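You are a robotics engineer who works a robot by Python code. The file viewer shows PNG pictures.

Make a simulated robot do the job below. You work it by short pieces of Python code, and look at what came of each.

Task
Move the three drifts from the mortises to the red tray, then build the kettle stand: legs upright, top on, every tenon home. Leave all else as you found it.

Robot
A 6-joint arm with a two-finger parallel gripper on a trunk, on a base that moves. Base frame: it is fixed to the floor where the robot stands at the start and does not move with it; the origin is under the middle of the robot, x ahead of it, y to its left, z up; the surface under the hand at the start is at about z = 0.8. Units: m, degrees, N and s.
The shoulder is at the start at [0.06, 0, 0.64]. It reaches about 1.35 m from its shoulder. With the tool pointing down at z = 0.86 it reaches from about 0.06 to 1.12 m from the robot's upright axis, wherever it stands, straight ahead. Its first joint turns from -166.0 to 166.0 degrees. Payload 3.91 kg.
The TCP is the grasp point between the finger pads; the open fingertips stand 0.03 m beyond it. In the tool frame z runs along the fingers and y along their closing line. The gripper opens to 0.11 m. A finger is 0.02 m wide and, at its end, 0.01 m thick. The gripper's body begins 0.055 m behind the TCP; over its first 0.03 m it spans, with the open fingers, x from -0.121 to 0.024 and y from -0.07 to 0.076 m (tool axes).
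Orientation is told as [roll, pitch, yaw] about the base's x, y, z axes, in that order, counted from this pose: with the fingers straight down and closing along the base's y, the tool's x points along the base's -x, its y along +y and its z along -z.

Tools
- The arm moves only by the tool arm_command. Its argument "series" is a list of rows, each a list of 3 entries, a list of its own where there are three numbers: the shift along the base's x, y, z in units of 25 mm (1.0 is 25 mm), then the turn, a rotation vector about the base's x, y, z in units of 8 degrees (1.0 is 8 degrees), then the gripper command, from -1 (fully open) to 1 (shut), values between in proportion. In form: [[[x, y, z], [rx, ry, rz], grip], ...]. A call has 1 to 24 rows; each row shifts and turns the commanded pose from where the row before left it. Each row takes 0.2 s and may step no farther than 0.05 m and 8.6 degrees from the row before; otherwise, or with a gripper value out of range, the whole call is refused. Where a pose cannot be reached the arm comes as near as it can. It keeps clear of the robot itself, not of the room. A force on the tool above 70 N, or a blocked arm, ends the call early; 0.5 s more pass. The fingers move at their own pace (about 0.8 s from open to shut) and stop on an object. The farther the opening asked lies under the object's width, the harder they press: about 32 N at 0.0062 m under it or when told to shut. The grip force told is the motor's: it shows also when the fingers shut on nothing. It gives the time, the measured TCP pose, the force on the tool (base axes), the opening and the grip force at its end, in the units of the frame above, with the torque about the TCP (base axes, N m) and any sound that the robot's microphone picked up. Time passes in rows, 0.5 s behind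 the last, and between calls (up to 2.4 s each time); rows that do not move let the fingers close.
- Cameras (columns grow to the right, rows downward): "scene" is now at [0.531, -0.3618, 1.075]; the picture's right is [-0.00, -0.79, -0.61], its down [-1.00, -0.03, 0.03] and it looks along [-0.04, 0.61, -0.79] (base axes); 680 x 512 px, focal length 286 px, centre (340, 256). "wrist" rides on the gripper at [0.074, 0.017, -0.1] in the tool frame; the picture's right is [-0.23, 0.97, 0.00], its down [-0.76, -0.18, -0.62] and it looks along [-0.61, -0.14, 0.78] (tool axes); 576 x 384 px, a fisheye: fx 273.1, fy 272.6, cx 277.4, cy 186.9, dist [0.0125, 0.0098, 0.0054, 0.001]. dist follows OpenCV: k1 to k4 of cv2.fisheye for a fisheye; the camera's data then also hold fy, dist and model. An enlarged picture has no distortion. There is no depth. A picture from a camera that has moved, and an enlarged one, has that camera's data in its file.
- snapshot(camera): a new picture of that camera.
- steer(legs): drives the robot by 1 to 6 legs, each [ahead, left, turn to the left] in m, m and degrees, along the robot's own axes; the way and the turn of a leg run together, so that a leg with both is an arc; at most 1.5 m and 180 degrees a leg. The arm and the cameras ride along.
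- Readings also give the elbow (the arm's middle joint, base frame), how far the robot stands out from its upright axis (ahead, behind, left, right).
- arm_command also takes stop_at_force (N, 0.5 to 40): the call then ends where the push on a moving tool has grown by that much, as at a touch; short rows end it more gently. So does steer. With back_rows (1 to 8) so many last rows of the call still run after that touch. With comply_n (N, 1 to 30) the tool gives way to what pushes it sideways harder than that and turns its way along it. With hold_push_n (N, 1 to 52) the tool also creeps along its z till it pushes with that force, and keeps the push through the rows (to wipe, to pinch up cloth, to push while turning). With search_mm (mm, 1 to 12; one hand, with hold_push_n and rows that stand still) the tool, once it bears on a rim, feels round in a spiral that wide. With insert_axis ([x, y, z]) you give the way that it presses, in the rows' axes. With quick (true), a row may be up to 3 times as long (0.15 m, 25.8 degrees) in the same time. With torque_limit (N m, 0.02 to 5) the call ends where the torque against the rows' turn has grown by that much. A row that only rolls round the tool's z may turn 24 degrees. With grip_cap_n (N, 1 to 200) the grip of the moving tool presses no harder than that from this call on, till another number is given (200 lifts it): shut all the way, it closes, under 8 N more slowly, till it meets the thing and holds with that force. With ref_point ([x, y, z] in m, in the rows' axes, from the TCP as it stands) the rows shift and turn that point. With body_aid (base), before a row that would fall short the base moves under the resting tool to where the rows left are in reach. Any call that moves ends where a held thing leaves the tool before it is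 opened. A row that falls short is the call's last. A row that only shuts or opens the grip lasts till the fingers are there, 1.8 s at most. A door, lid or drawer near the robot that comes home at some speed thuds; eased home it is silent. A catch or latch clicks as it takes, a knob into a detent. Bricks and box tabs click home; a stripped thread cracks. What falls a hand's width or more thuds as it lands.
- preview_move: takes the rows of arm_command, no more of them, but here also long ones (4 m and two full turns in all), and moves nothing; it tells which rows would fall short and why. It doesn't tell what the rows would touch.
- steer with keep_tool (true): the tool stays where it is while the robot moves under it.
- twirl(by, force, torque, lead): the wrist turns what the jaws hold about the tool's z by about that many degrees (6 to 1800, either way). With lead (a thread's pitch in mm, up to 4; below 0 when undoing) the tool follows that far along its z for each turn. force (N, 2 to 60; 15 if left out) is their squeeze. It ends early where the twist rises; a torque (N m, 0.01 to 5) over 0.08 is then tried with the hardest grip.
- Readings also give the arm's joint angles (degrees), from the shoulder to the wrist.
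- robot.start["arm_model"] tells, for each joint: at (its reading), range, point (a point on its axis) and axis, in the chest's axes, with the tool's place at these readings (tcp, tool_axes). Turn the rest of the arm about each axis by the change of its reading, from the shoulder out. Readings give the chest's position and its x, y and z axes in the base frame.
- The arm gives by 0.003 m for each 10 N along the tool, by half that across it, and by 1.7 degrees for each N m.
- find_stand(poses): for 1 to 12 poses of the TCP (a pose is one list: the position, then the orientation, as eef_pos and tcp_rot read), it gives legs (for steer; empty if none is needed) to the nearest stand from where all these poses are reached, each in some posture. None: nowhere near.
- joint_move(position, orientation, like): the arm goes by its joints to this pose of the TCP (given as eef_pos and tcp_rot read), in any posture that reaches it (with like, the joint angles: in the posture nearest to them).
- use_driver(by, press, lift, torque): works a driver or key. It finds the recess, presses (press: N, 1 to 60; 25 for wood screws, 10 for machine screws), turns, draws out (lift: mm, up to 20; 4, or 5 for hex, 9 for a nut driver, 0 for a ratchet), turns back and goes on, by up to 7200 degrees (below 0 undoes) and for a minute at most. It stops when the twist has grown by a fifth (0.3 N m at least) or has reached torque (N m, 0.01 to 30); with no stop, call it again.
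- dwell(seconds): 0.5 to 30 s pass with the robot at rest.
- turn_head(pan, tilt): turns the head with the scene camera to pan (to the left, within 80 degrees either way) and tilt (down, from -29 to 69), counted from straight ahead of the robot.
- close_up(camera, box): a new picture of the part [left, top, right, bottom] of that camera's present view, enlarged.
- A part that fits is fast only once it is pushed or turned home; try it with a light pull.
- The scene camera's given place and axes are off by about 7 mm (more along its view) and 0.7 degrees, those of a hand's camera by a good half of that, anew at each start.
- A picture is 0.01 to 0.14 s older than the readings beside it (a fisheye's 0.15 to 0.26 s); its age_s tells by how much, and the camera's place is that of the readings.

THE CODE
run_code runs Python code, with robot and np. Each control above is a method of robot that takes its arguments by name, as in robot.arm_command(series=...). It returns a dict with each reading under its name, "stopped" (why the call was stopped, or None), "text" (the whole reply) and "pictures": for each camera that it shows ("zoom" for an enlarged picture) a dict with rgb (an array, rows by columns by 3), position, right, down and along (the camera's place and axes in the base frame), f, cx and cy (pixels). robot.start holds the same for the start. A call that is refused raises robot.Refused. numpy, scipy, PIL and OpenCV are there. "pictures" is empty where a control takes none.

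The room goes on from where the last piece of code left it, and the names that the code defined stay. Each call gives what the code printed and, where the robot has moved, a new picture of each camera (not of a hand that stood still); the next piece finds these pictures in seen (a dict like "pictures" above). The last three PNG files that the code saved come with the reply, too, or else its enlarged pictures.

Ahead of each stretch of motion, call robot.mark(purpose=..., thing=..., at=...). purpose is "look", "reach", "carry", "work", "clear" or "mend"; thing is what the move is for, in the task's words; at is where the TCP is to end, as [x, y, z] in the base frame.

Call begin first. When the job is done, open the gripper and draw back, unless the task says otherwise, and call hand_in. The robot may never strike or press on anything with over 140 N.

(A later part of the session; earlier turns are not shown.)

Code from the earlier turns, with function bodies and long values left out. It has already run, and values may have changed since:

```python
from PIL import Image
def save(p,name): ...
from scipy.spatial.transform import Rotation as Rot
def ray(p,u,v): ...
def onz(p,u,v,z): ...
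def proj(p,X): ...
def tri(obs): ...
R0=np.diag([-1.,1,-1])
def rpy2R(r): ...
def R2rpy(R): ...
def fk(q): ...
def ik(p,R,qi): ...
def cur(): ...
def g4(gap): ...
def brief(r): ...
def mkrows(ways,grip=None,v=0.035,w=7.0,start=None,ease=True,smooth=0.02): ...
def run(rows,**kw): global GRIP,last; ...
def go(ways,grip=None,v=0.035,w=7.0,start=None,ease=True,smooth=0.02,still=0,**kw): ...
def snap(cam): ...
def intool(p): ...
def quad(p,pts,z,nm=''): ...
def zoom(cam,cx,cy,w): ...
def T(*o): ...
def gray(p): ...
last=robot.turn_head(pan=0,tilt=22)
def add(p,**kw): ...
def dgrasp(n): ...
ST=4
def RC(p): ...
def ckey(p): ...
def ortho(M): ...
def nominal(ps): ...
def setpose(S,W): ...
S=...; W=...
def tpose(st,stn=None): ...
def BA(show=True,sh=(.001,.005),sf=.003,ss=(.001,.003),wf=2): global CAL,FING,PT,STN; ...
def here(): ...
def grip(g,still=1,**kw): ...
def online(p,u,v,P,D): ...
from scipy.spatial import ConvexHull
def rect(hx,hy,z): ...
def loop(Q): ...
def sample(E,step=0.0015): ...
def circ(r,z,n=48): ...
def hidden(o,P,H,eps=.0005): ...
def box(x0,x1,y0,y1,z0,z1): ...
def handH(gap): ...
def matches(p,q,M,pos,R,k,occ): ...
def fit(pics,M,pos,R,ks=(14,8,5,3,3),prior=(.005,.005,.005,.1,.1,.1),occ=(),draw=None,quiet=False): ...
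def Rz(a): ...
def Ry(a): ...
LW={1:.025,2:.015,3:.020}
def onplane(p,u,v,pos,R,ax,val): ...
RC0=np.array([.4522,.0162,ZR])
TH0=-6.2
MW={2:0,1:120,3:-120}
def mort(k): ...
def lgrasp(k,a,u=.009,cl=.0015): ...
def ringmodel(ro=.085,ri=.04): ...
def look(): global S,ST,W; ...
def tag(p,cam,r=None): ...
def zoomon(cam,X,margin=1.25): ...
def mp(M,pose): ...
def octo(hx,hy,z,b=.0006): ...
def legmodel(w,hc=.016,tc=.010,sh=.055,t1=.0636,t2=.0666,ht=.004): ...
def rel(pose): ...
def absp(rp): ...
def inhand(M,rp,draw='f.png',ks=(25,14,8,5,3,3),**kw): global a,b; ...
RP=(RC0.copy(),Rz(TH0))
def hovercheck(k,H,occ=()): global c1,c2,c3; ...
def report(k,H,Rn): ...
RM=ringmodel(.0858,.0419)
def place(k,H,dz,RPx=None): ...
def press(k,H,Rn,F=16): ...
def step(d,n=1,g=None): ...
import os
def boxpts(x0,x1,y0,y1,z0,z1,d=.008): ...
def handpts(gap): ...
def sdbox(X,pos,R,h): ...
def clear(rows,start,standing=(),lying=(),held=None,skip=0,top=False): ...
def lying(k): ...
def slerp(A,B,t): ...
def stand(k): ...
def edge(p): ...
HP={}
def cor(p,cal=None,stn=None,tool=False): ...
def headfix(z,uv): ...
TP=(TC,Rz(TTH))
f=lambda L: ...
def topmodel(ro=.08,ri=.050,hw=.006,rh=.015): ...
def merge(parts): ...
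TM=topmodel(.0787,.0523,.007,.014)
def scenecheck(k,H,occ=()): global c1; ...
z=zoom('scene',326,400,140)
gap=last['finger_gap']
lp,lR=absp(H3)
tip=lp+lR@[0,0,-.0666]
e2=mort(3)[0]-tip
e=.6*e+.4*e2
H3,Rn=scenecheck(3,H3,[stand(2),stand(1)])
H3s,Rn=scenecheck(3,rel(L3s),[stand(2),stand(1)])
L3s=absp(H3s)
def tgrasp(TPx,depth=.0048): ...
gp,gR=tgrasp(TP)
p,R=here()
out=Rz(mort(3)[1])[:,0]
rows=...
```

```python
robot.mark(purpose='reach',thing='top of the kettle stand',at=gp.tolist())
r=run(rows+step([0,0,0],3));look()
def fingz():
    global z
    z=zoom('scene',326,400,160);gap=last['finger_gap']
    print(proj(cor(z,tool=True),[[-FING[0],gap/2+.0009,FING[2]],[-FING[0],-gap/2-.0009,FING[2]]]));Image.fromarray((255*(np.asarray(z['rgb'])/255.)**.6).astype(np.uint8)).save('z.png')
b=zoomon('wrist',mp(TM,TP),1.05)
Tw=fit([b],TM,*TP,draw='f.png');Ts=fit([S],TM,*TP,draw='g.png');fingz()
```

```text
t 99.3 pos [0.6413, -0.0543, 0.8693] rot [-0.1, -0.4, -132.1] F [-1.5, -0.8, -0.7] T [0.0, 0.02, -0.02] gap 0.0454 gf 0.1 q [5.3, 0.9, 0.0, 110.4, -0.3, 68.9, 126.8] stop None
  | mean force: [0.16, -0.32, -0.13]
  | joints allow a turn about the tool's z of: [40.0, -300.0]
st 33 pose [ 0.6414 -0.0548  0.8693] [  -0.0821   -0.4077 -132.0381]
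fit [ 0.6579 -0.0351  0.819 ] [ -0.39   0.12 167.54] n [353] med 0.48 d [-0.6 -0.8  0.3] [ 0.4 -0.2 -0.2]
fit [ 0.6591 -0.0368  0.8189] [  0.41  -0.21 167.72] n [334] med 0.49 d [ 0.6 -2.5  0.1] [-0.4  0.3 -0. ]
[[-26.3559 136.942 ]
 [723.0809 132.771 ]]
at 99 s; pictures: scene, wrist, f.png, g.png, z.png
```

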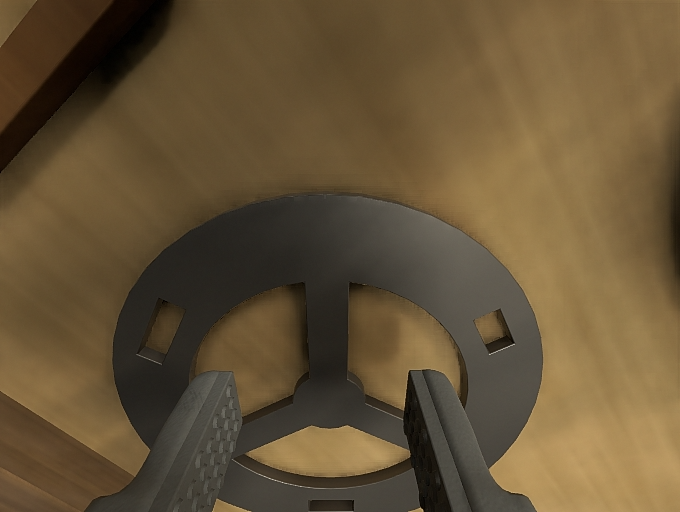

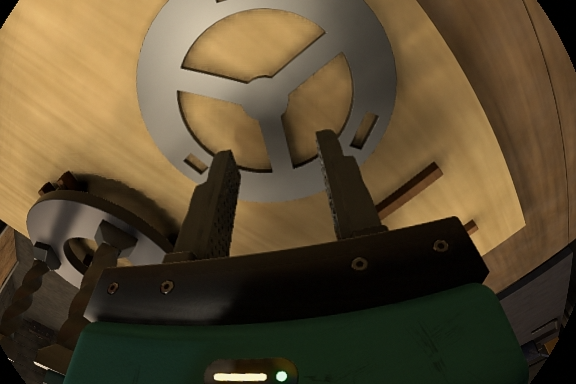

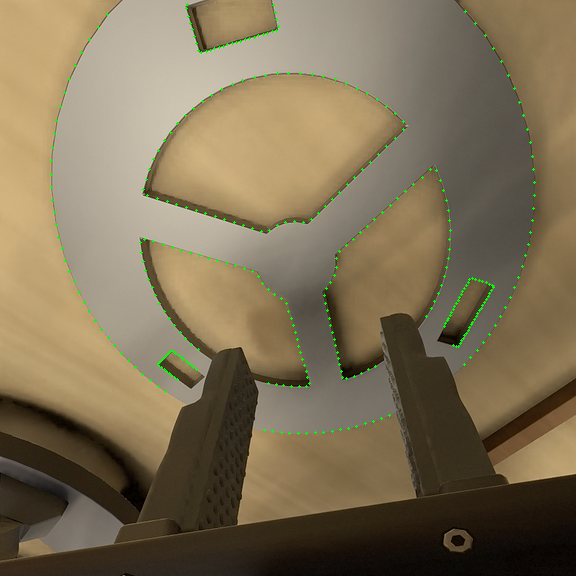

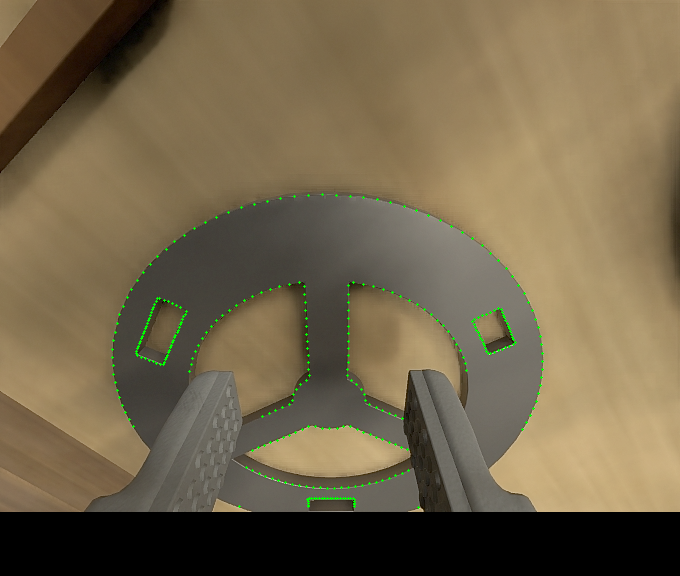

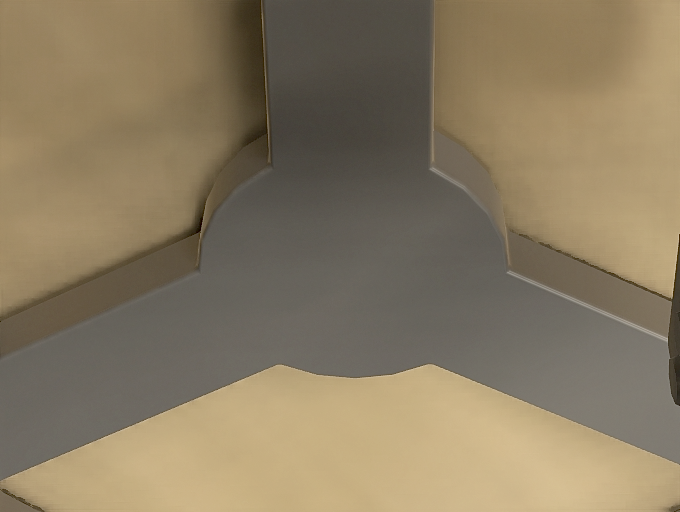

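```python
HP[ST]=HP[30];headfix(S,[[232,372],[409,370]])
Tn=fit([S,b],TM,*Tw,ks=(5,3,3))
gp,gR=tgrasp(Tn,.0046);print(gp,R2rpy(gR))
robot.mark(purpose='reach',thing='top of the kettle stand',at=gp.tolist())
r=go([(gp+[0,0,.012],gR),(gp,gR)],grip=g4(.028),v=0.008,start=here(),smooth=0,stop_at_force=5,still=1);look();HP[ST]=HP[ST-1]
b=zoomon('wrist',mp(TM,Tn),1.05);Tw=fit([b],TM,*Tn);Ts=fit([S],TM,*Tn,draw='g.png');print(rel(Tw)[0],rel(Ts)[0])
```

```text
head pan offset [0.6882]
fit [ 0.6578 -0.0352  0.8187] [ -0.16  -0.3  167.55] n [331, 353] med 0.51 d [-0.1 -0.1 -0.3] [-0.1  0.5  0. ]
[ 0.641  -0.0535  0.8441] [   0.       0.    -132.453]
t 101.0 pos [0.6415, -0.0524, 0.8463] rot [-0.1, 0.1, -132.5] F [0.0, 0.1, -1.0] T [-0.01, 0.0, 0.02] gap 0.0285 gf 0.1 q [5.1, 1.5, 0.0, 112.3, 0.2, 66.2, 127.3] stop None
  | joints allow a turn about the tool's z of: [40.0, -300.0]
st 34 pose [ 0.6416 -0.0517  0.8459] [  -0.1534    0.0825 -132.528 ]
fit [ 0.6579 -0.0353  0.8183] [ -0.17   0.05 167.67] n [372] med 0.5 d [ 0.1 -0.1 -0.4] [-0.1 -0.3  0.1]
fit [ 0.6577 -0.0353  0.8194] [  0.    -0.69 167.75] n [273] med 0.5 d [-0.1 -0.1  0.7] [-0.1  0.4  0.2]
[0.0231 0.001  0.0276] [0.0229 0.0009 0.0265]
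at 101 s; pictures: scene, wrist, g.png
```

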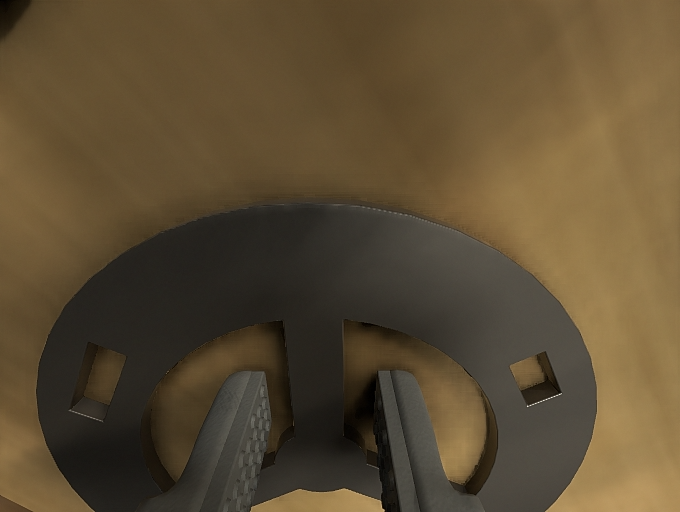

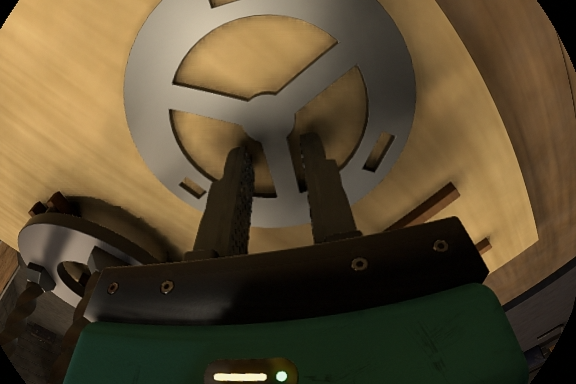

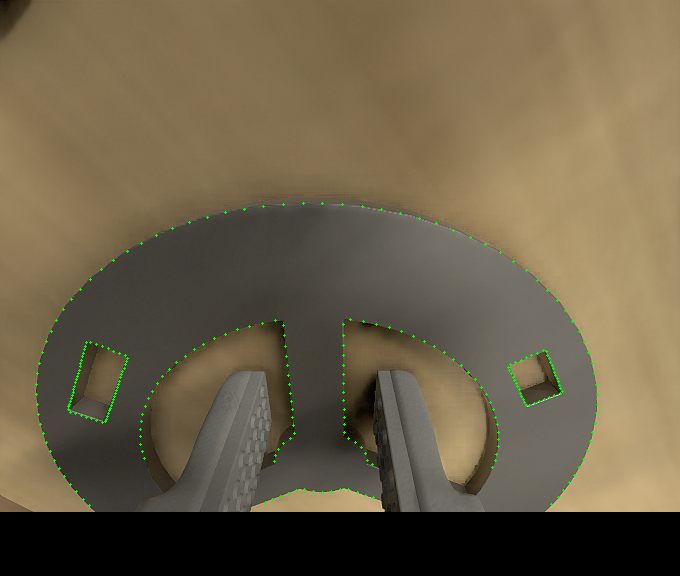

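```python
p,R=here();d=R@[-.001,.0009,.0028]
r=run(step(d,2),stop_at_force=3)
grip(1,still=0);look();HP[ST]=HP[ST-1]
def topinhand(P):
    global b
    b=zoomon('wrist',mp(TM,P),1.05);Tw=fit([b],TM,*P,ks=(20,14,8,5,3,3));Ts=fit([S],TM,*Tw);Tn=fit([S,b],TM,*Tw,ks=(5,3,3),draw='g.png')
    H=rel(Tn);print('in hand',H[0],'normal',H[1][:,2]);return H
HT=topinhand(Tn)
```

```text
t 102.0 pos [0.642, -0.0511, 0.8448] rot [0.0, 0.0, -132.5] F [-0.3, -1.9, -0.1] T [-0.01, -0.01, -0.03] gap 0.0285 gf 0.5 q [5.1, 1.5, 0.0, 112.3, 0.1, 66.1, 127.4] stop stopped in row 2: the force on the tool changed by as much as was asked; the commanded pose now lies on the row's line, as far along as the tool got
  | joints allow a turn about the tool's z of: [40.0, -300.0]
  | stopped in row 2: the force on the tool changed by as much as was asked; the commanded pose now lies on the row's line, as far along as the tool got
t 102.7 pos [0.6432, -0.0512, 0.8446] rot [0.0, 0.0, -132.5] F [0.5, -0.5, 0.9] T [-0.03, -0.07, 0.01] gap 0.0135 gf 32.2 q [5.1, 1.6, 0.0, 112.2, 0.1, 66.1, 127.4] stop None
  | mean force: [-0.17, -0.42, 0.42]
  | joints allow a turn about the tool's z of: [40.0, -300.0]
st 35 pose [ 0.6426 -0.0518  0.845 ] [  -0.1209   -0.0747 -132.5211]
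fit [ 0.6578 -0.035   0.8193] [ -0.15   0.05 167.65] n [366] med 0.5 d [0.1 0.2 0.6] [-0.1 -0.3  0.1]
fit [ 0.6577 -0.0352  0.8192] [  0.05  -0.68 167.68] n [250] med 0.51 d [-0.2 -0.2 -0.1] [-0.   0.8  0. ]
fit [ 0.6578 -0.0351  0.8192] [ -0.11  -0.52 167.61] n [250, 368] med 0.53 d [-0.  -0.1 -0.1] [ 0.1  0.6 -0. ]
in hand [0.0226 0.     0.0257] normal [ 0.0016  0.0066 -1.    ]
at 103 s; pictures: scene, wrist, g.png
```

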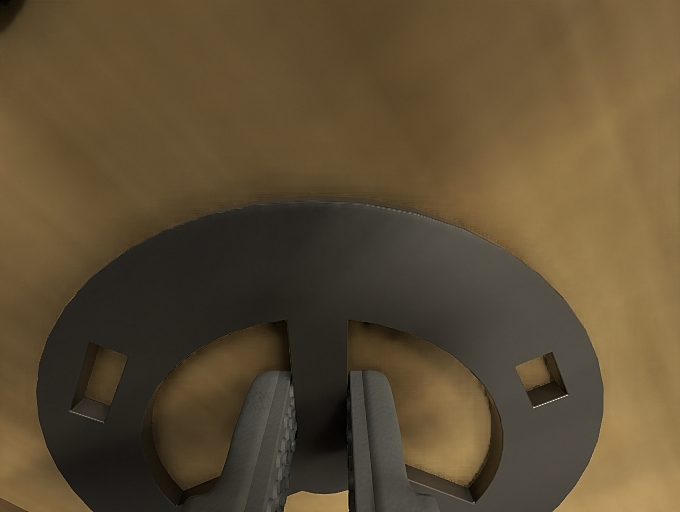

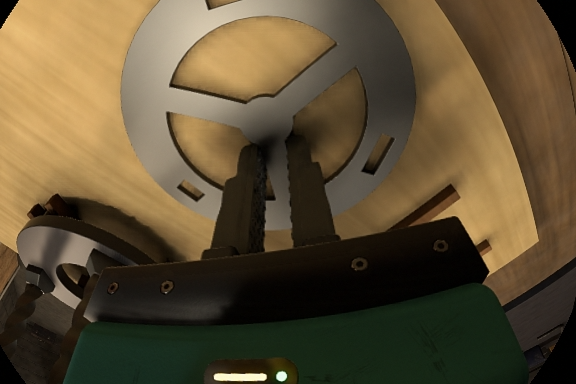

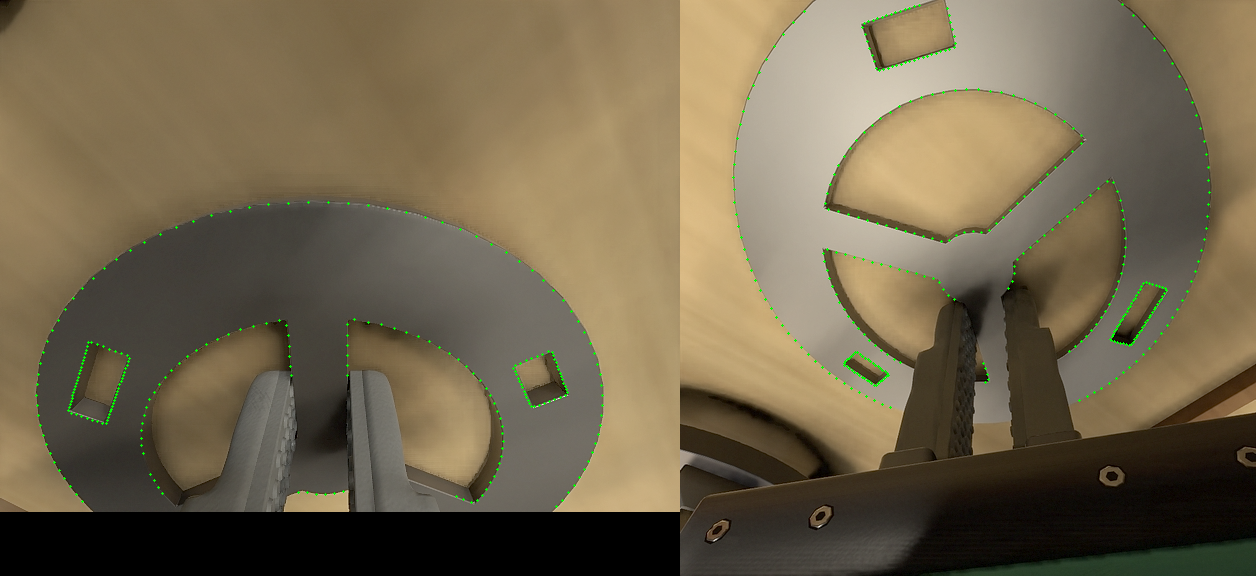

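```python
HT0=HT
def tplace(H,dz,c=None,th=TH0):
    c=RC0 if c is None else c;Rt=Rz(th)@H[1].T
    return np.r_[c[:2],.9565+.005+dz]-Rt@H[0],Rt
robot.mark(purpose='carry',thing='top of the kettle stand',at=tplace(HT,0)[0].tolist())
p,R=here()
r=go([(p+[0,0,.03],R)],v=0.012,start=(p,R),still=2);look();HP[ST]=HP[ST-1]
HT=topinhand(absp(HT))
```

```text
t 104.3 pos [0.6416, -0.0517, 0.8752] rot [-0.1, 0.1, -132.5] F [-0.3, -0.3, -5.6] T [-0.05, 0.07, 0.03] gap 0.0135 gf 31.6 q [5.1, 0.6, 0.0, 110.0, 0.2, 69.4, 127.3] stop None
  | mean force: [0.51, -0.5, -4.77]
  | joints allow a turn about the tool's z of: [40.0, -300.0]
st 36 pose [ 0.6414 -0.0515  0.8761] [  -0.1525    0.0653 -132.5371]
fit [ 0.6566 -0.0346  0.8504] [ -0.21   0.09 167.5 ] n [368] med 0.5 d [-0.   0.1  0. ] [-0.2 -0.5 -0.1]
fit [ 0.6565 -0.0349  0.8504] [ -0.06  -0.66 167.62] n [252] med 0.51 d [-0.1 -0.3 -0. ] [0.  0.8 0.1]
fit [ 0.6566 -0.0347  0.8504] [ -0.21  -0.45 167.53] n [252, 368] med 0.5 d [ 0.  -0.1 -0. ] [0.1 0.5 0. ]
in hand [ 0.0226 -0.      0.0257] normal [ 0.0019  0.006  -1.    ]
at 104 s; pictures: scene, wrist, g.png
```

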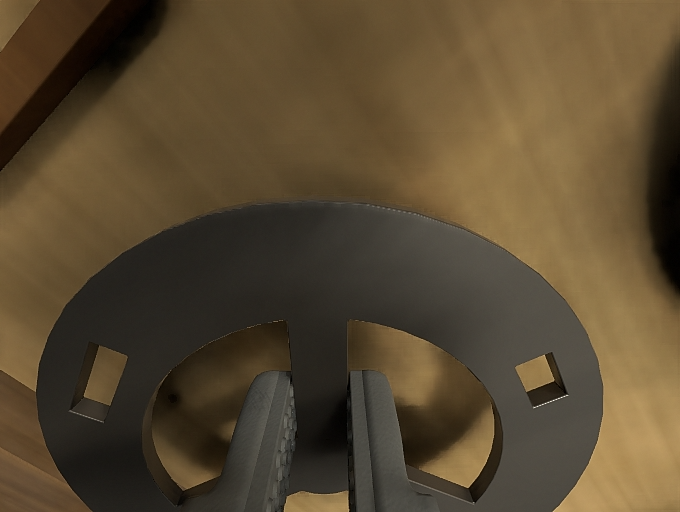

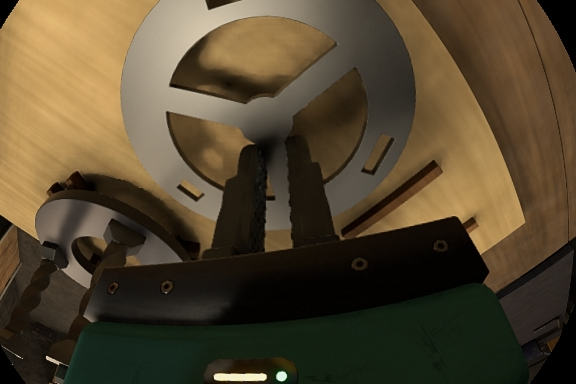

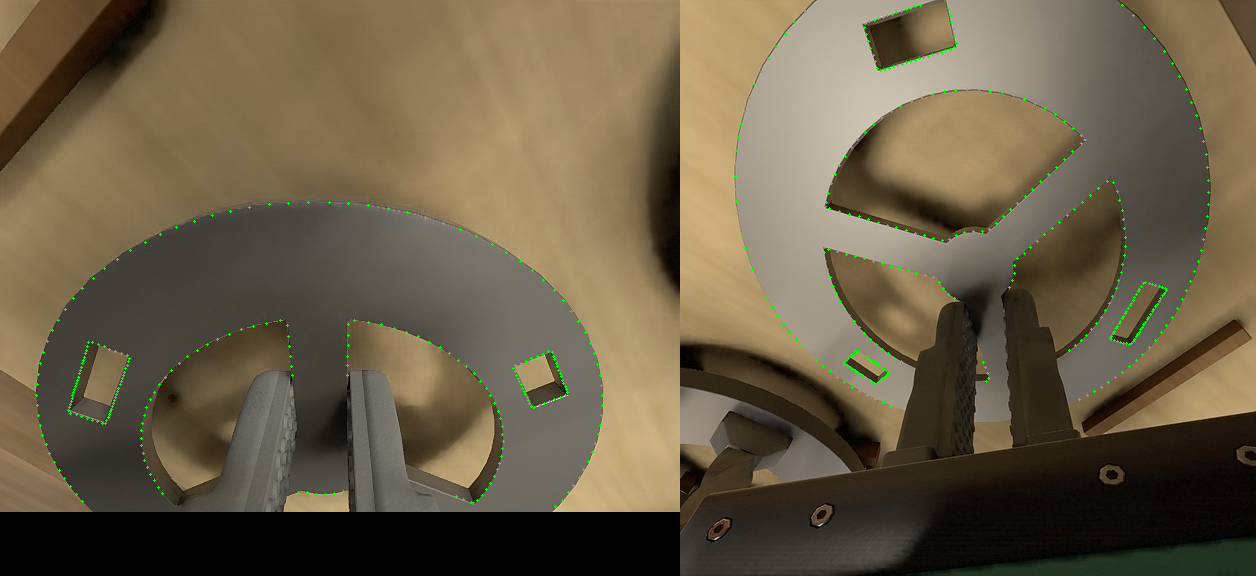

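```python
yawH=np.degrees(np.arctan2(*(R0@HT[1])[[1,0],0]));HT=(HT[0],R0@Rz(yawH));print(yawH)
c0,Rc=absp(HT);th0=np.degrees(np.arctan2(Rc[1,0],Rc[0,0]));th1=TH0+360
def tway(c,f):
    Rt=Rz(th0+f*(th1-th0))@HT[1].T;return np.array(c)-Rt@HT[0],Rt
cs=[c0,c0+[0,0,.075],c0+[-.005,0,.15],np.r_[(c0[:2]+RC0[:2])/2,1.005],np.r_[RC0[:2],1.0]];fs=[0,.2,.43,.715,1]
ways=[tway(cs[i]+(cs[i+1]-cs[i])*t,fs[i]+(fs[i+1]-fs[i])*t) for i in range(4) for t in (.5,1)]+[tplace(HT,.018)]
rows=mkrows(ways,start=here(),v=.025,w=8.4,smooth=.015)
TOPP=np.concatenate([circ(r,-.005,48) for r in (.079,.07,.06,.05,.035,.02,.005)])
clear(rows,here(),[1,2,3],[],held=HT[0]+TOPP@HT[1].T)
print(robot.preview_move(series=rows[:24])['text'],ways[-1][0],R2rpy(ways[-1][1]))
```

```text
-59.93266333411107
26 rows; near: {('held', 'S2'): (0.006, 25), ('held', 'S3'): (0.006, 25), ('fing', 'S2'): (0.026, 25), ('held', 'S1'): (0.006, 25), ('fing', 'S1'): (0.026, 25)} ik err 0.0 qmin [ -5. -18.  94.   0.  70. -49.] qmax [  6.   1. 114.   0.  86. 125.] max dq [1. 2. 2. 0. 2. 8.]
every row is in reach [0.4656 0.0344 1.0052] [ 0.      0.     53.7327]
at 104 s; pictures: scene, wrist
```

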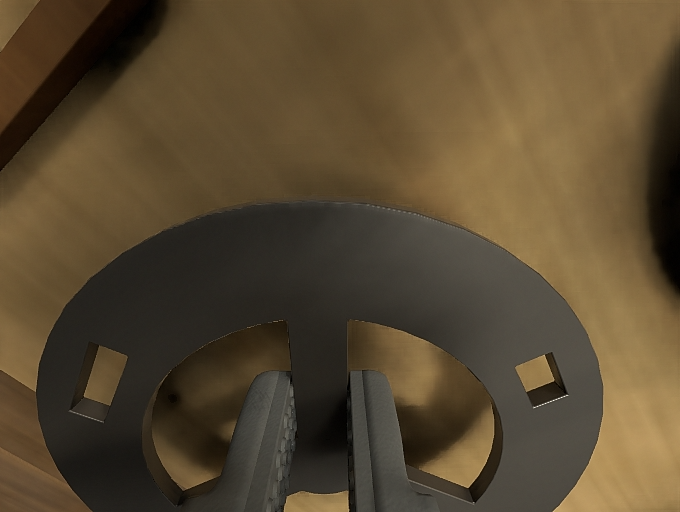

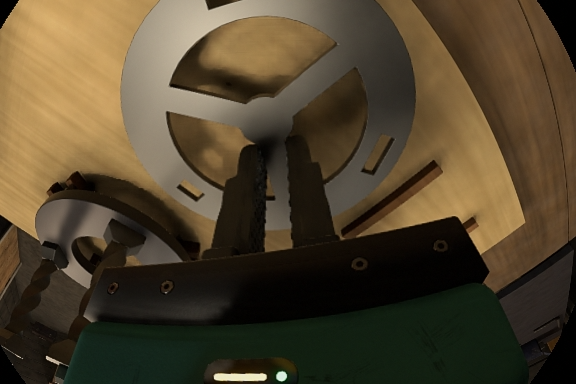

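```python
robot.mark(purpose='carry',thing='top of the kettle stand',at=tplace(HT,0)[0].tolist())
rows=mkrows(ways[:-1],start=here(),v=.025,w=8.58,smooth=.015);print(len(rows),max(np.linalg.norm(q[1])*8 for q in rows))
r=run(rows)
r=go([ways[-1]],start=ways[-2],v=.012,still=3);look();HP[ST]=HP[ST-1]
fingz()
HTn=topinhand(absp(HT))
```

```text
24 8.568400378326057
t 109.7 pos [0.4638, 0.0371, 1.0238] rot [0.3, -0.1, 53.6] F [0.0, -0.3, -4.7] T [0.08, -0.07, 0.03] gap 0.0135 gf 31.9 q [-5.1, -18.4, 0.0, 111.8, 0.2, 86.8, -48.5] stop None
  | joints allow a turn about the tool's z of: [220.0, -120.0]
t 111.2 pos [0.4665, 0.0351, 1.0042] rot [0.3, -0.1, 53.6] F [0.4, -0.4, -4.9] T [0.12, -0.09, 0.03] gap 0.0135 gf 32.0 q [-4.8, -18.3, 0.0, 113.8, 0.2, 84.7, -48.8] stop None
  | mean force: [0.11, 0.01, -5.19]
  | joints allow a turn about the tool's z of: [220.0, -120.0]
st 37 pose [0.4664 0.0351 1.0041] [ 0.3293 -0.0726 53.5543]
[[196.1386 136.9395]
 [439.2573 133.3923]]
fit [0.4528 0.0169 0.9784] [ 0.01  0.49 -6.55] n [366] med 0.51 d [-0.1 -0.1  0.1] [-0.2  0.3 -0.2]
fit [0.4537 0.0151 0.9785] [ 0.27 -0.3  -6.55] n [257] med 0.49 d [ 0.9 -1.7  0. ] [ 0.2 -0.8 -0. ]
fit [0.4527 0.0169 0.9785] [ 0.03  0.45 -6.56] n [80, 365] med 0.52 d [-0. -0.  0.] [ 0. -0. -0.]
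in hand [0.0228 0.0001 0.0256] normal [-0.0048 -0.0014 -1.    ]
at 111 s; pictures: scene, wrist, z.png, g.png
```

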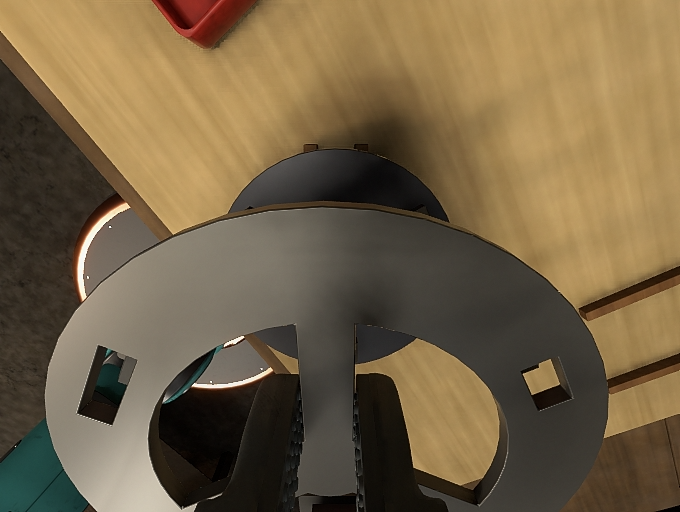

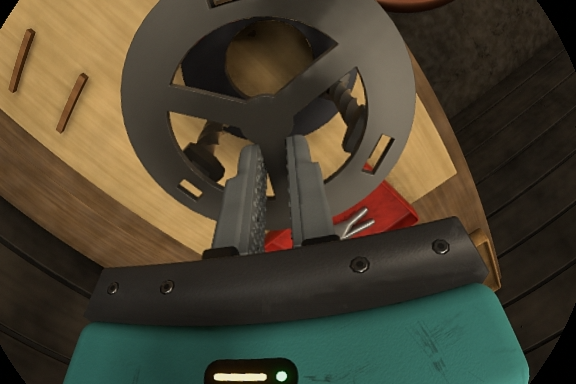

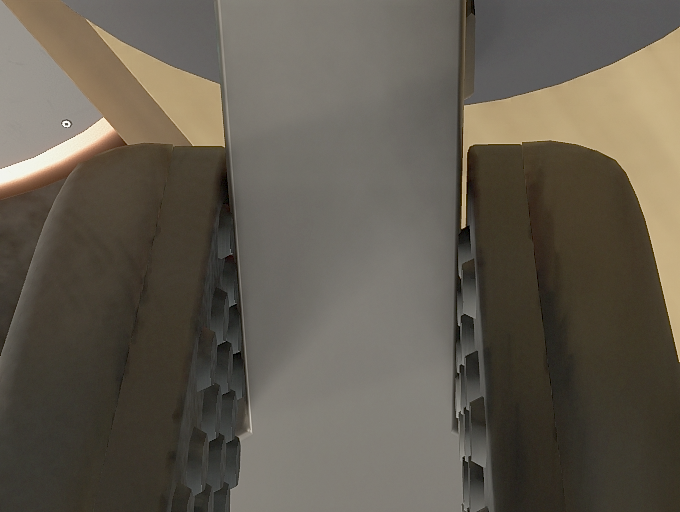

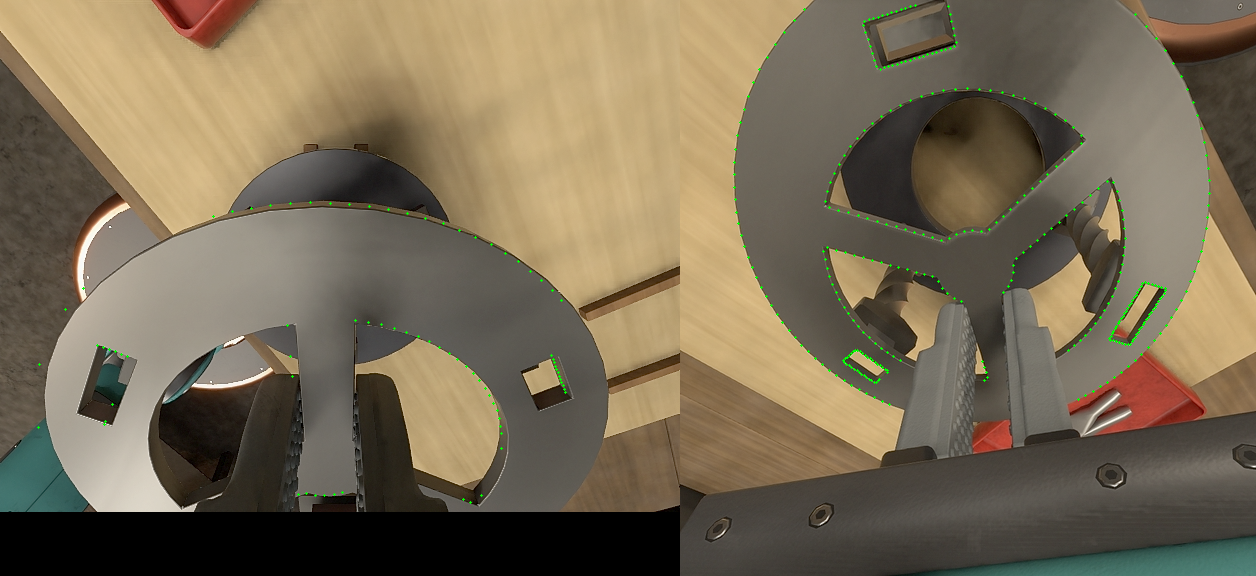

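```python
def solid_top(X,m=.0008):
    r=np.hypot(X[:,0],X[:,1]);sol=(r<.0787+m)&(r>.0523-m)|(r<.014+m)
    for k in MW:
        Y=X@Rz(MW[k]);sol|=(Y[:,0]<0)&(np.abs(Y[:,1])<.007+m)&(r<.06)
    for k in MW:
        Y=X@Rz(MW[k]);sol&=~((np.abs(Y[:,0]-.065)<.0047-m/2)&(np.abs(Y[:,1])<LW[k]/2+.0007-m/2))
    return sol
def through(M,pose,p,Tp):
    o=(cor(p)['position']-Tp[0])@Tp[1];X=(mp(M,pose)-Tp[0])@Tp[1];keep=np.ones(len(X),bool)
    for zz in (0,-.005):
        t=(zz-o[2])/(X[:,2]-o[2]);keep&=~(solid_top(o+(X-o)*t[:,None])&(t<1))
    return dict(H=M['H'],S=(M['S'][0][keep],M['S'][1][keep]))
SM=merge([(RM,)+RP,stand(1),stand(2),stand(3)])
Tp=absp(HT);Tp=fit([b],TM,*Tp,ks=(5,3,3))
zs=[zoom('wrist',228,32,64),zoom('wrist',200,150,90),zoom('wrist',360,125,110)]
Mv=through(SM,(RC0,np.eye(3)),b,Tp)
Sn=fit([b],Mv,RC0,np.eye(3),ks=(8,5,3,3));Sn=fit(zs+[b],Mv,*Sn,ks=(8,5,3,3),draw='g.png')
print('top vs stand mm',(1000*(Tp[0]-Sn[0]-Sn[1]@[0,0,.122])).round(1),np.degrees(Rot.from_matrix(Tp[1]@(Sn[1]@RP[1]).T).as_rotvec()).round(2))
save(zs[0],'z.png')
```

```text
fit [0.4528 0.0169 0.9784] [ 0.03  0.49 -6.56] n [365] med 0.5 d [-0.1 -0.1  0.1] [-0.2  0.3 -0.2]
fit [0.4524 0.0154 0.8461] [-0.31 -0.2   0.14] n [338] med 0.49 d [ 0.2 -0.8  0.1] [-0.3 -0.2  0.1]
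fit [0.4524 0.0156 0.8462] [-0.22 -0.11  0.32] n [40, 58, 130, 339] med 0.51 d [-0.   0.2  0.1] [0.1 0.1 0.2]
top vs stand mm [ 0.7  0.8 10.2] [ 0.3   0.6  -0.68]
at 111 s; pictures: z.png
```

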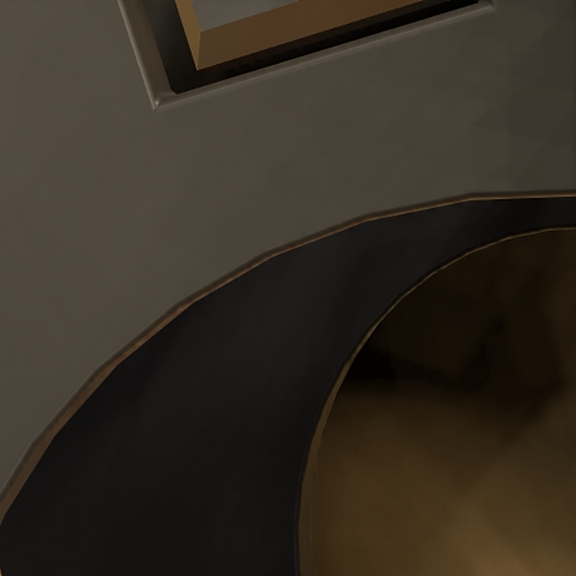

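```python
robot.mark(purpose='carry',thing='top of the kettle stand',at=tplace(HT,0)[0].tolist())
rows=[[[-.0008/.025,-.0006/.025,-.002/.025],[-.25/8,-.1/8,.45/8],1]]+step([0,0,-.024],8)
r=run(rows,stop_at_force=14);look()
def topcheck():
    global b,Tp,Sn
    b=zoomon('wrist',mp(TM,absp(HT)),1.05);Tp=fit([b],TM,*absp(HT),ks=(14,8,5,3,3))
    zs=[zoom('wrist',200,150,90),zoom('wrist',360,125,110)]
    Mv=through(SM,(RC0,np.eye(3)),b,Tp)
    Sn=fit([b],Mv,RC0,np.eye(3),ks=(8,5,3,3),quiet=True);Sn=fit(zs+[b],Mv,*Sn,ks=(8,5,3,3),draw='top_%d.png'%ST)
    print('top vs shoulders mm',(1000*(Tp[0]-Sn[0]-Sn[1]@[0,0,.1105])).round(1),np.degrees(Rot.from_matrix(Tp[1]@(Sn[1]@RP[1]).T).as_rotvec()).round(2))
topcheck()
```

```text
t 113.7 pos [0.4665, 0.0358, 0.987] rot [-0.2, 0.5, 54.0] F [-0.4, -1.7, -3.1] T [0.04, -0.1, -0.03] gap 0.0135 gf 31.9 q [-5.3, -18.3, 0.0, 115.6, -0.5, 82.7, -48.7] stop stopped in row 9: the force on the tool changed by as much as was asked; the commanded pose now lies on the row's line, as far along as the tool got
  | joints allow a turn about the tool's z of: [220.0, -120.0]
  | stopped in row 9: the force on the tool changed by as much as was asked; the commanded pose now lies on the row's line, as far along as the tool got
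st 38 pose [0.4657 0.0358 0.9874] [-0.1892  0.398  53.9552]
fit [0.4523 0.0172 0.9618] [-0.19  0.15 -6.17] n [334] med 0.48 d [-0.1 -0.2  0. ] [ 0.3  0.1 -0.2]
fit [0.4521 0.0161 0.8466] [-0.34  0.03  0.19] n [49, 162, 379] med 0.52 d [-0.   0.1  0.3] [0.1 0.  0.2]
top vs shoulders mm [0.1 0.5 4.7] [ 0.16  0.13 -0.17]
at 114 s; pictures: scene, wrist, top_38.png
```

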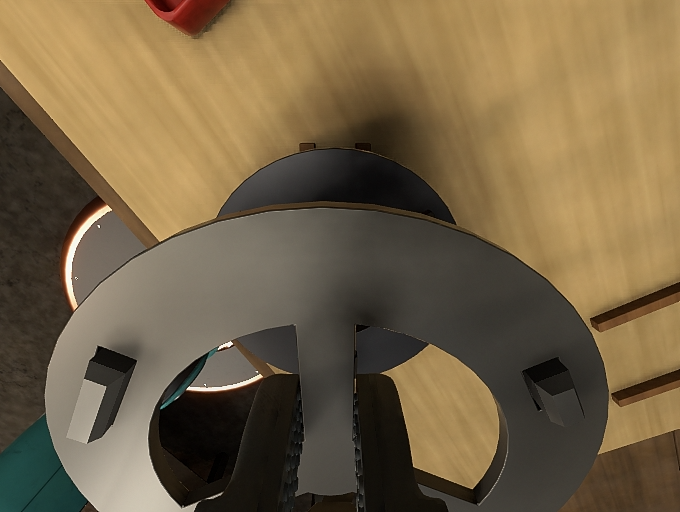

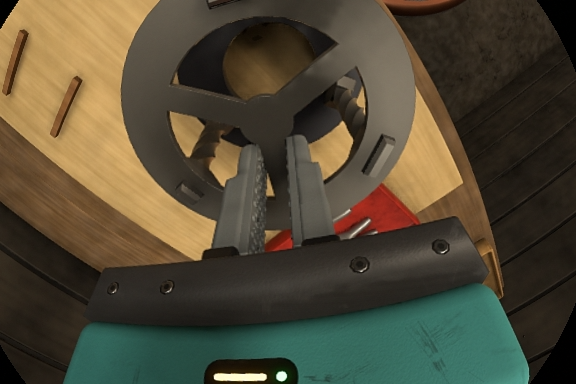

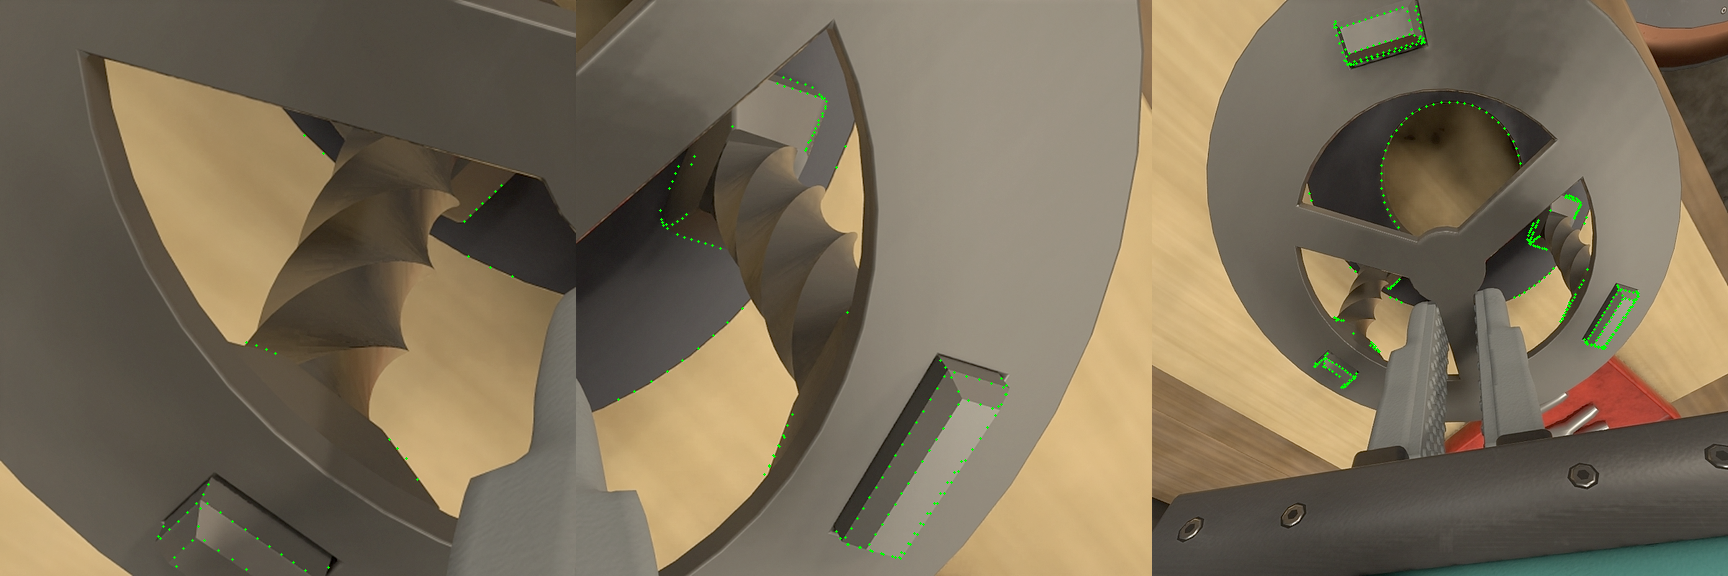

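```python
robot.mark(purpose='clear',thing='top of the kettle stand',at=[0.50,0.08,1.09])
grip(g4(.03),still=2);look()
topcheck()
HP[ST]=np.array([0.,0.])
Ts=fit([S],TM,*Tp,ks=(14,8,5,3,3))
za=zoom('scene',105,395,150);zb=zoom('scene',555,392,130)
Ts=fit([S,za,zb],TM,*Ts,ks=(5,3,3),occ=[stand(1),stand(2)])
def tenon(w):
    F=rect(.004,w/2,.0636);G=rect(.0024,w/2-.0016,.0666);D=rect(.004,w/2,.0605)
    return dict(H=[ConvexHull(np.r_[D,F,G]).equations],S=sample(loop(F)+loop(G)+list(zip(F,G))+list(zip(D,F)),.0007))
for k,zz in ((1,za),(2,zb)):
    Rm=Ts[1]@Rz(MW[k]);P0=Ts[0]+Rm@[.065,0,-.060]
    P=fit([zz],tenon(LW[k]),P0,Rm,ks=(14,8,5,3,3),prior=(.001,.001,.005,.0003,.0003,.003),draw='t%d.png'%k)
    print(k,'offset from seated, mm',(1000*Rm.T@(P[0]+P[1]@[0,0,.065]-P0-Rm@[0,0,.065])).round(2))
```

```text
t 114.6 pos [0.4661, 0.0356, 0.987] rot [-0.1, 0.6, 54.0] F [-0.2, -0.6, 0.0] T [0.0, 0.02, -0.02] gap 0.0297 gf 0.1 q [-5.2, -18.3, 0.0, 115.7, -0.4, 82.8, -48.7] stop None
  | mean force: [-0.14, -0.15, -0.44]
  | joints allow a turn about the tool's z of: [220.0, -120.0]
st 39 pose [0.4653 0.0357 0.9874] [-0.1262  0.4536 53.9545]
fit [0.452  0.0165 0.9617] [-0.19  0.21 -6.23] n [337] med 0.48 d [ 0.1 -0.7 -0.2] [ 0.3  0.1 -0.3]
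fit [0.4519 0.0158 0.8466] [-0.23  0.02  0.06] n [44, 162, 369] med 0.51 d [-0.   0.1  0.1] [0.  0.  0.1]
top vs shoulders mm [0.1 0.3 4.6] [ 0.06  0.21 -0.09]
fit [0.4514 0.016  0.9617] [ 0.39 -0.17 -6.29] n [251] med 0.5 d [-0.7 -0.5  0. ] [ 0.5 -0.4 -0.1]
fit [0.4515 0.016  0.9616] [ 0.34 -0.12 -6.19] n [207, 40, 31] med 0.49 d [ 0.1 -0.1 -0.1] [-0.   0.1  0.1]
fit [0.4262 0.0747 0.9024] [  0.06   0.57 113.94] n [181] med 0.49 d [ 0.8 -1.1  0.5] [-0.9 -0.   0.1]
1 offset from seated, mm [-0.44 -0.69  0.46]
fit [0.5165 0.01   0.9023] [ 0.34 -0.12 -6.06] n [103] med 0.43 d [0.2 0.7 0.5] [-0.   0.   0.1]
2 offset from seated, mm [0.15 0.71 0.5 ]
at 115 s; pictures: scene, wrist, top_39.png, t1.png, t2.png
```

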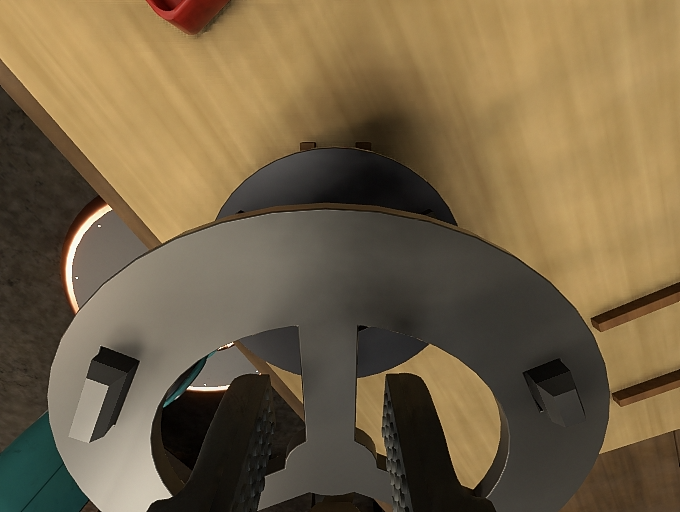

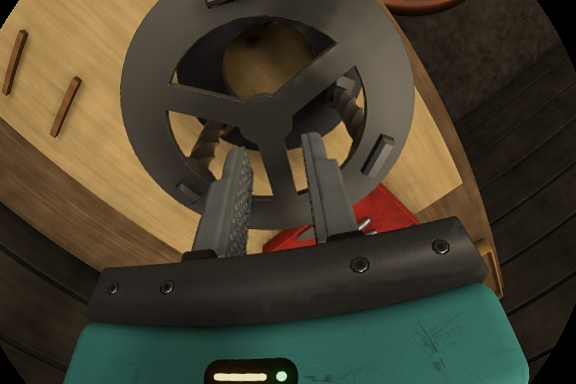

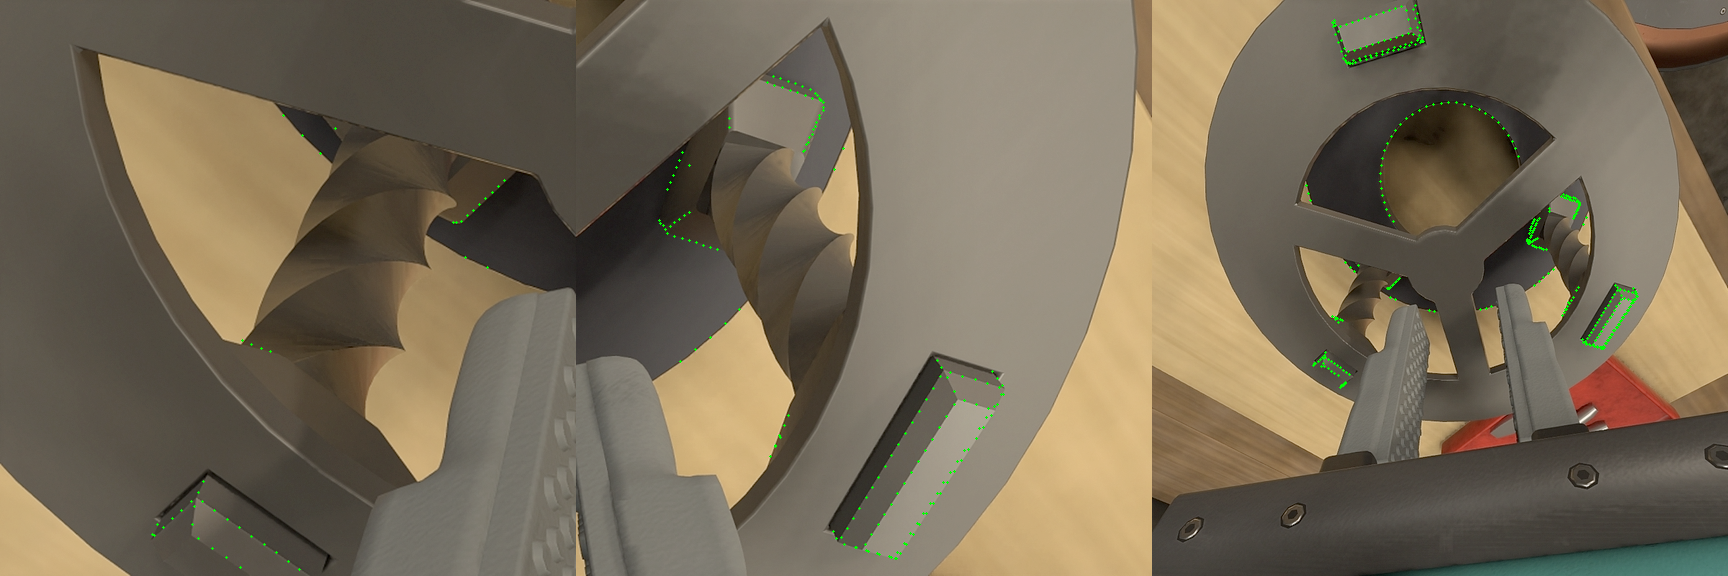

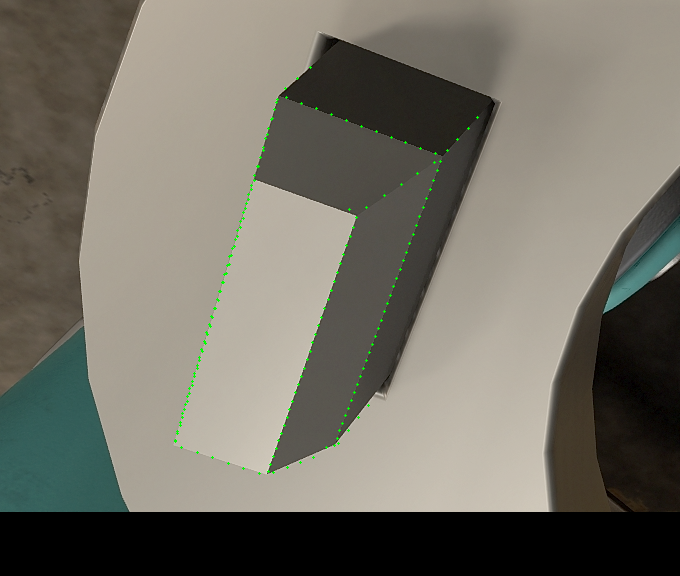

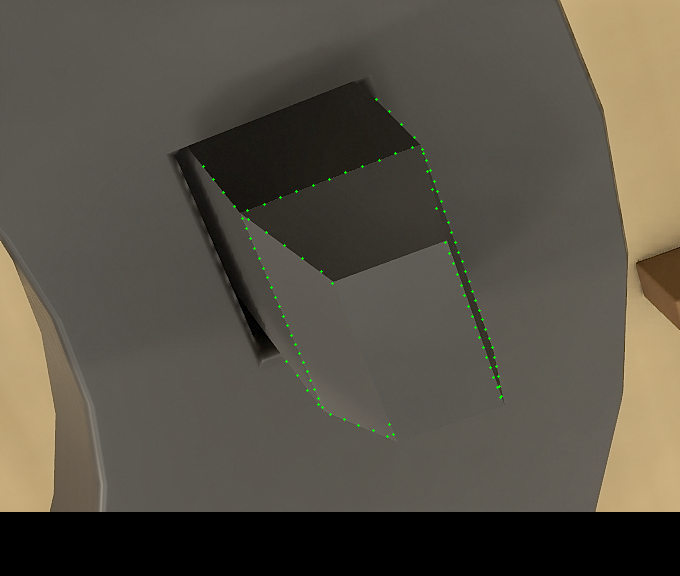

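```python
p,R=here()
robot.mark(purpose='clear',thing='kettle stand',at=[0.51,0.10,1.11])
rows=mkrows([(p+[0,0,.055],R),([0.51,0.10,1.11],R)],start=(p,R),v=.025,smooth=.02)
for q in rows[3:]: q[2]=-1.0
r=run(rows+step([0,0,0],2,g=-1.0));look()
b=zoomon('wrist',mp(TM,Tp),1.1)
Tf=fit([S],TM,*Tp,ks=(10,8,5,3,3),quiet=True)
zf=zoomon('scene',np.r_[mp(TM,Tf),mp(RM,RP)],1.1)
Tf=fit([zf],TM,*Tf,ks=(8,5,3,3),occ=[stand(1),stand(2),stand(3)])
for k in (1,2,3):
    Rm=Tf[1]@Rz(MW[k]);P0=Tf[0]+Rm@[.065,0,-.060]
    zz=zoomon('scene',mp(tenon(LW[k]),(P0,Rm)))
    P=fit([zz],tenon(LW[k]),P0,Rm,ks=(10,8,5,3,3),prior=(.0005,.0005,.005,.0003,.0003,.003),quiet=True)
    print(k,'offset from seated, mm',(1000*Rm.T@(P[0]+P[1]@[0,0,.065]-P0-Rm@[0,0,.065])).round(2))
save(zf,'final.png');save(zz,'t3.png')
print('tray corners now expected at',proj(cor(W),[[.6676,.1759,.844],[.668,.3255,.843],[.471,.33,.843],[.4704,.181,.843]]).round(0))
save(zoomon('wrist',[[.6676,.1759,.844],[.668,.3255,.843],[.471,.33,.843],[.4704,.181,.843]]),'tray.png')
```

```text
t 117.0 pos [0.51, 0.0981, 1.1094] rot [-0.2, 0.6, 54.0] F [0.5, 0.9, 0.3] T [0.01, 0.0, 0.0] gap 0.1101 gf 0.0 q [-12.6, -12.5, 0.0, 98.2, -0.4, 94.4, -41.4] stop None
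  | mean force: [0.33, 0.42, 0.23]
  | joints allow a turn about the tool's z of: [210.0, -130.0]
st 40 pose [0.5099 0.0985 1.1092] [-0.149   0.4787 53.9466]
fit [0.4514 0.0158 0.9607] [ 0.21 -0.07 -6.25] n [349] med 0.49 d [ 0.  -0.3 -0.1] [-0.  -0.1 -0.1]
1 offset from seated, mm [-0.05 -1.41  1.86]
2 offset from seated, mm [0.85 1.84 2.43]
3 offset from seated, mm [-0.81  0.28  1.04]
tray corners now expected at [[250. 170.]
 [314. 214.]
 [400. 147.]
 [341.  84.]]
at 117 s; pictures: scene, wrist, final.png, t3.png, tray.png
```

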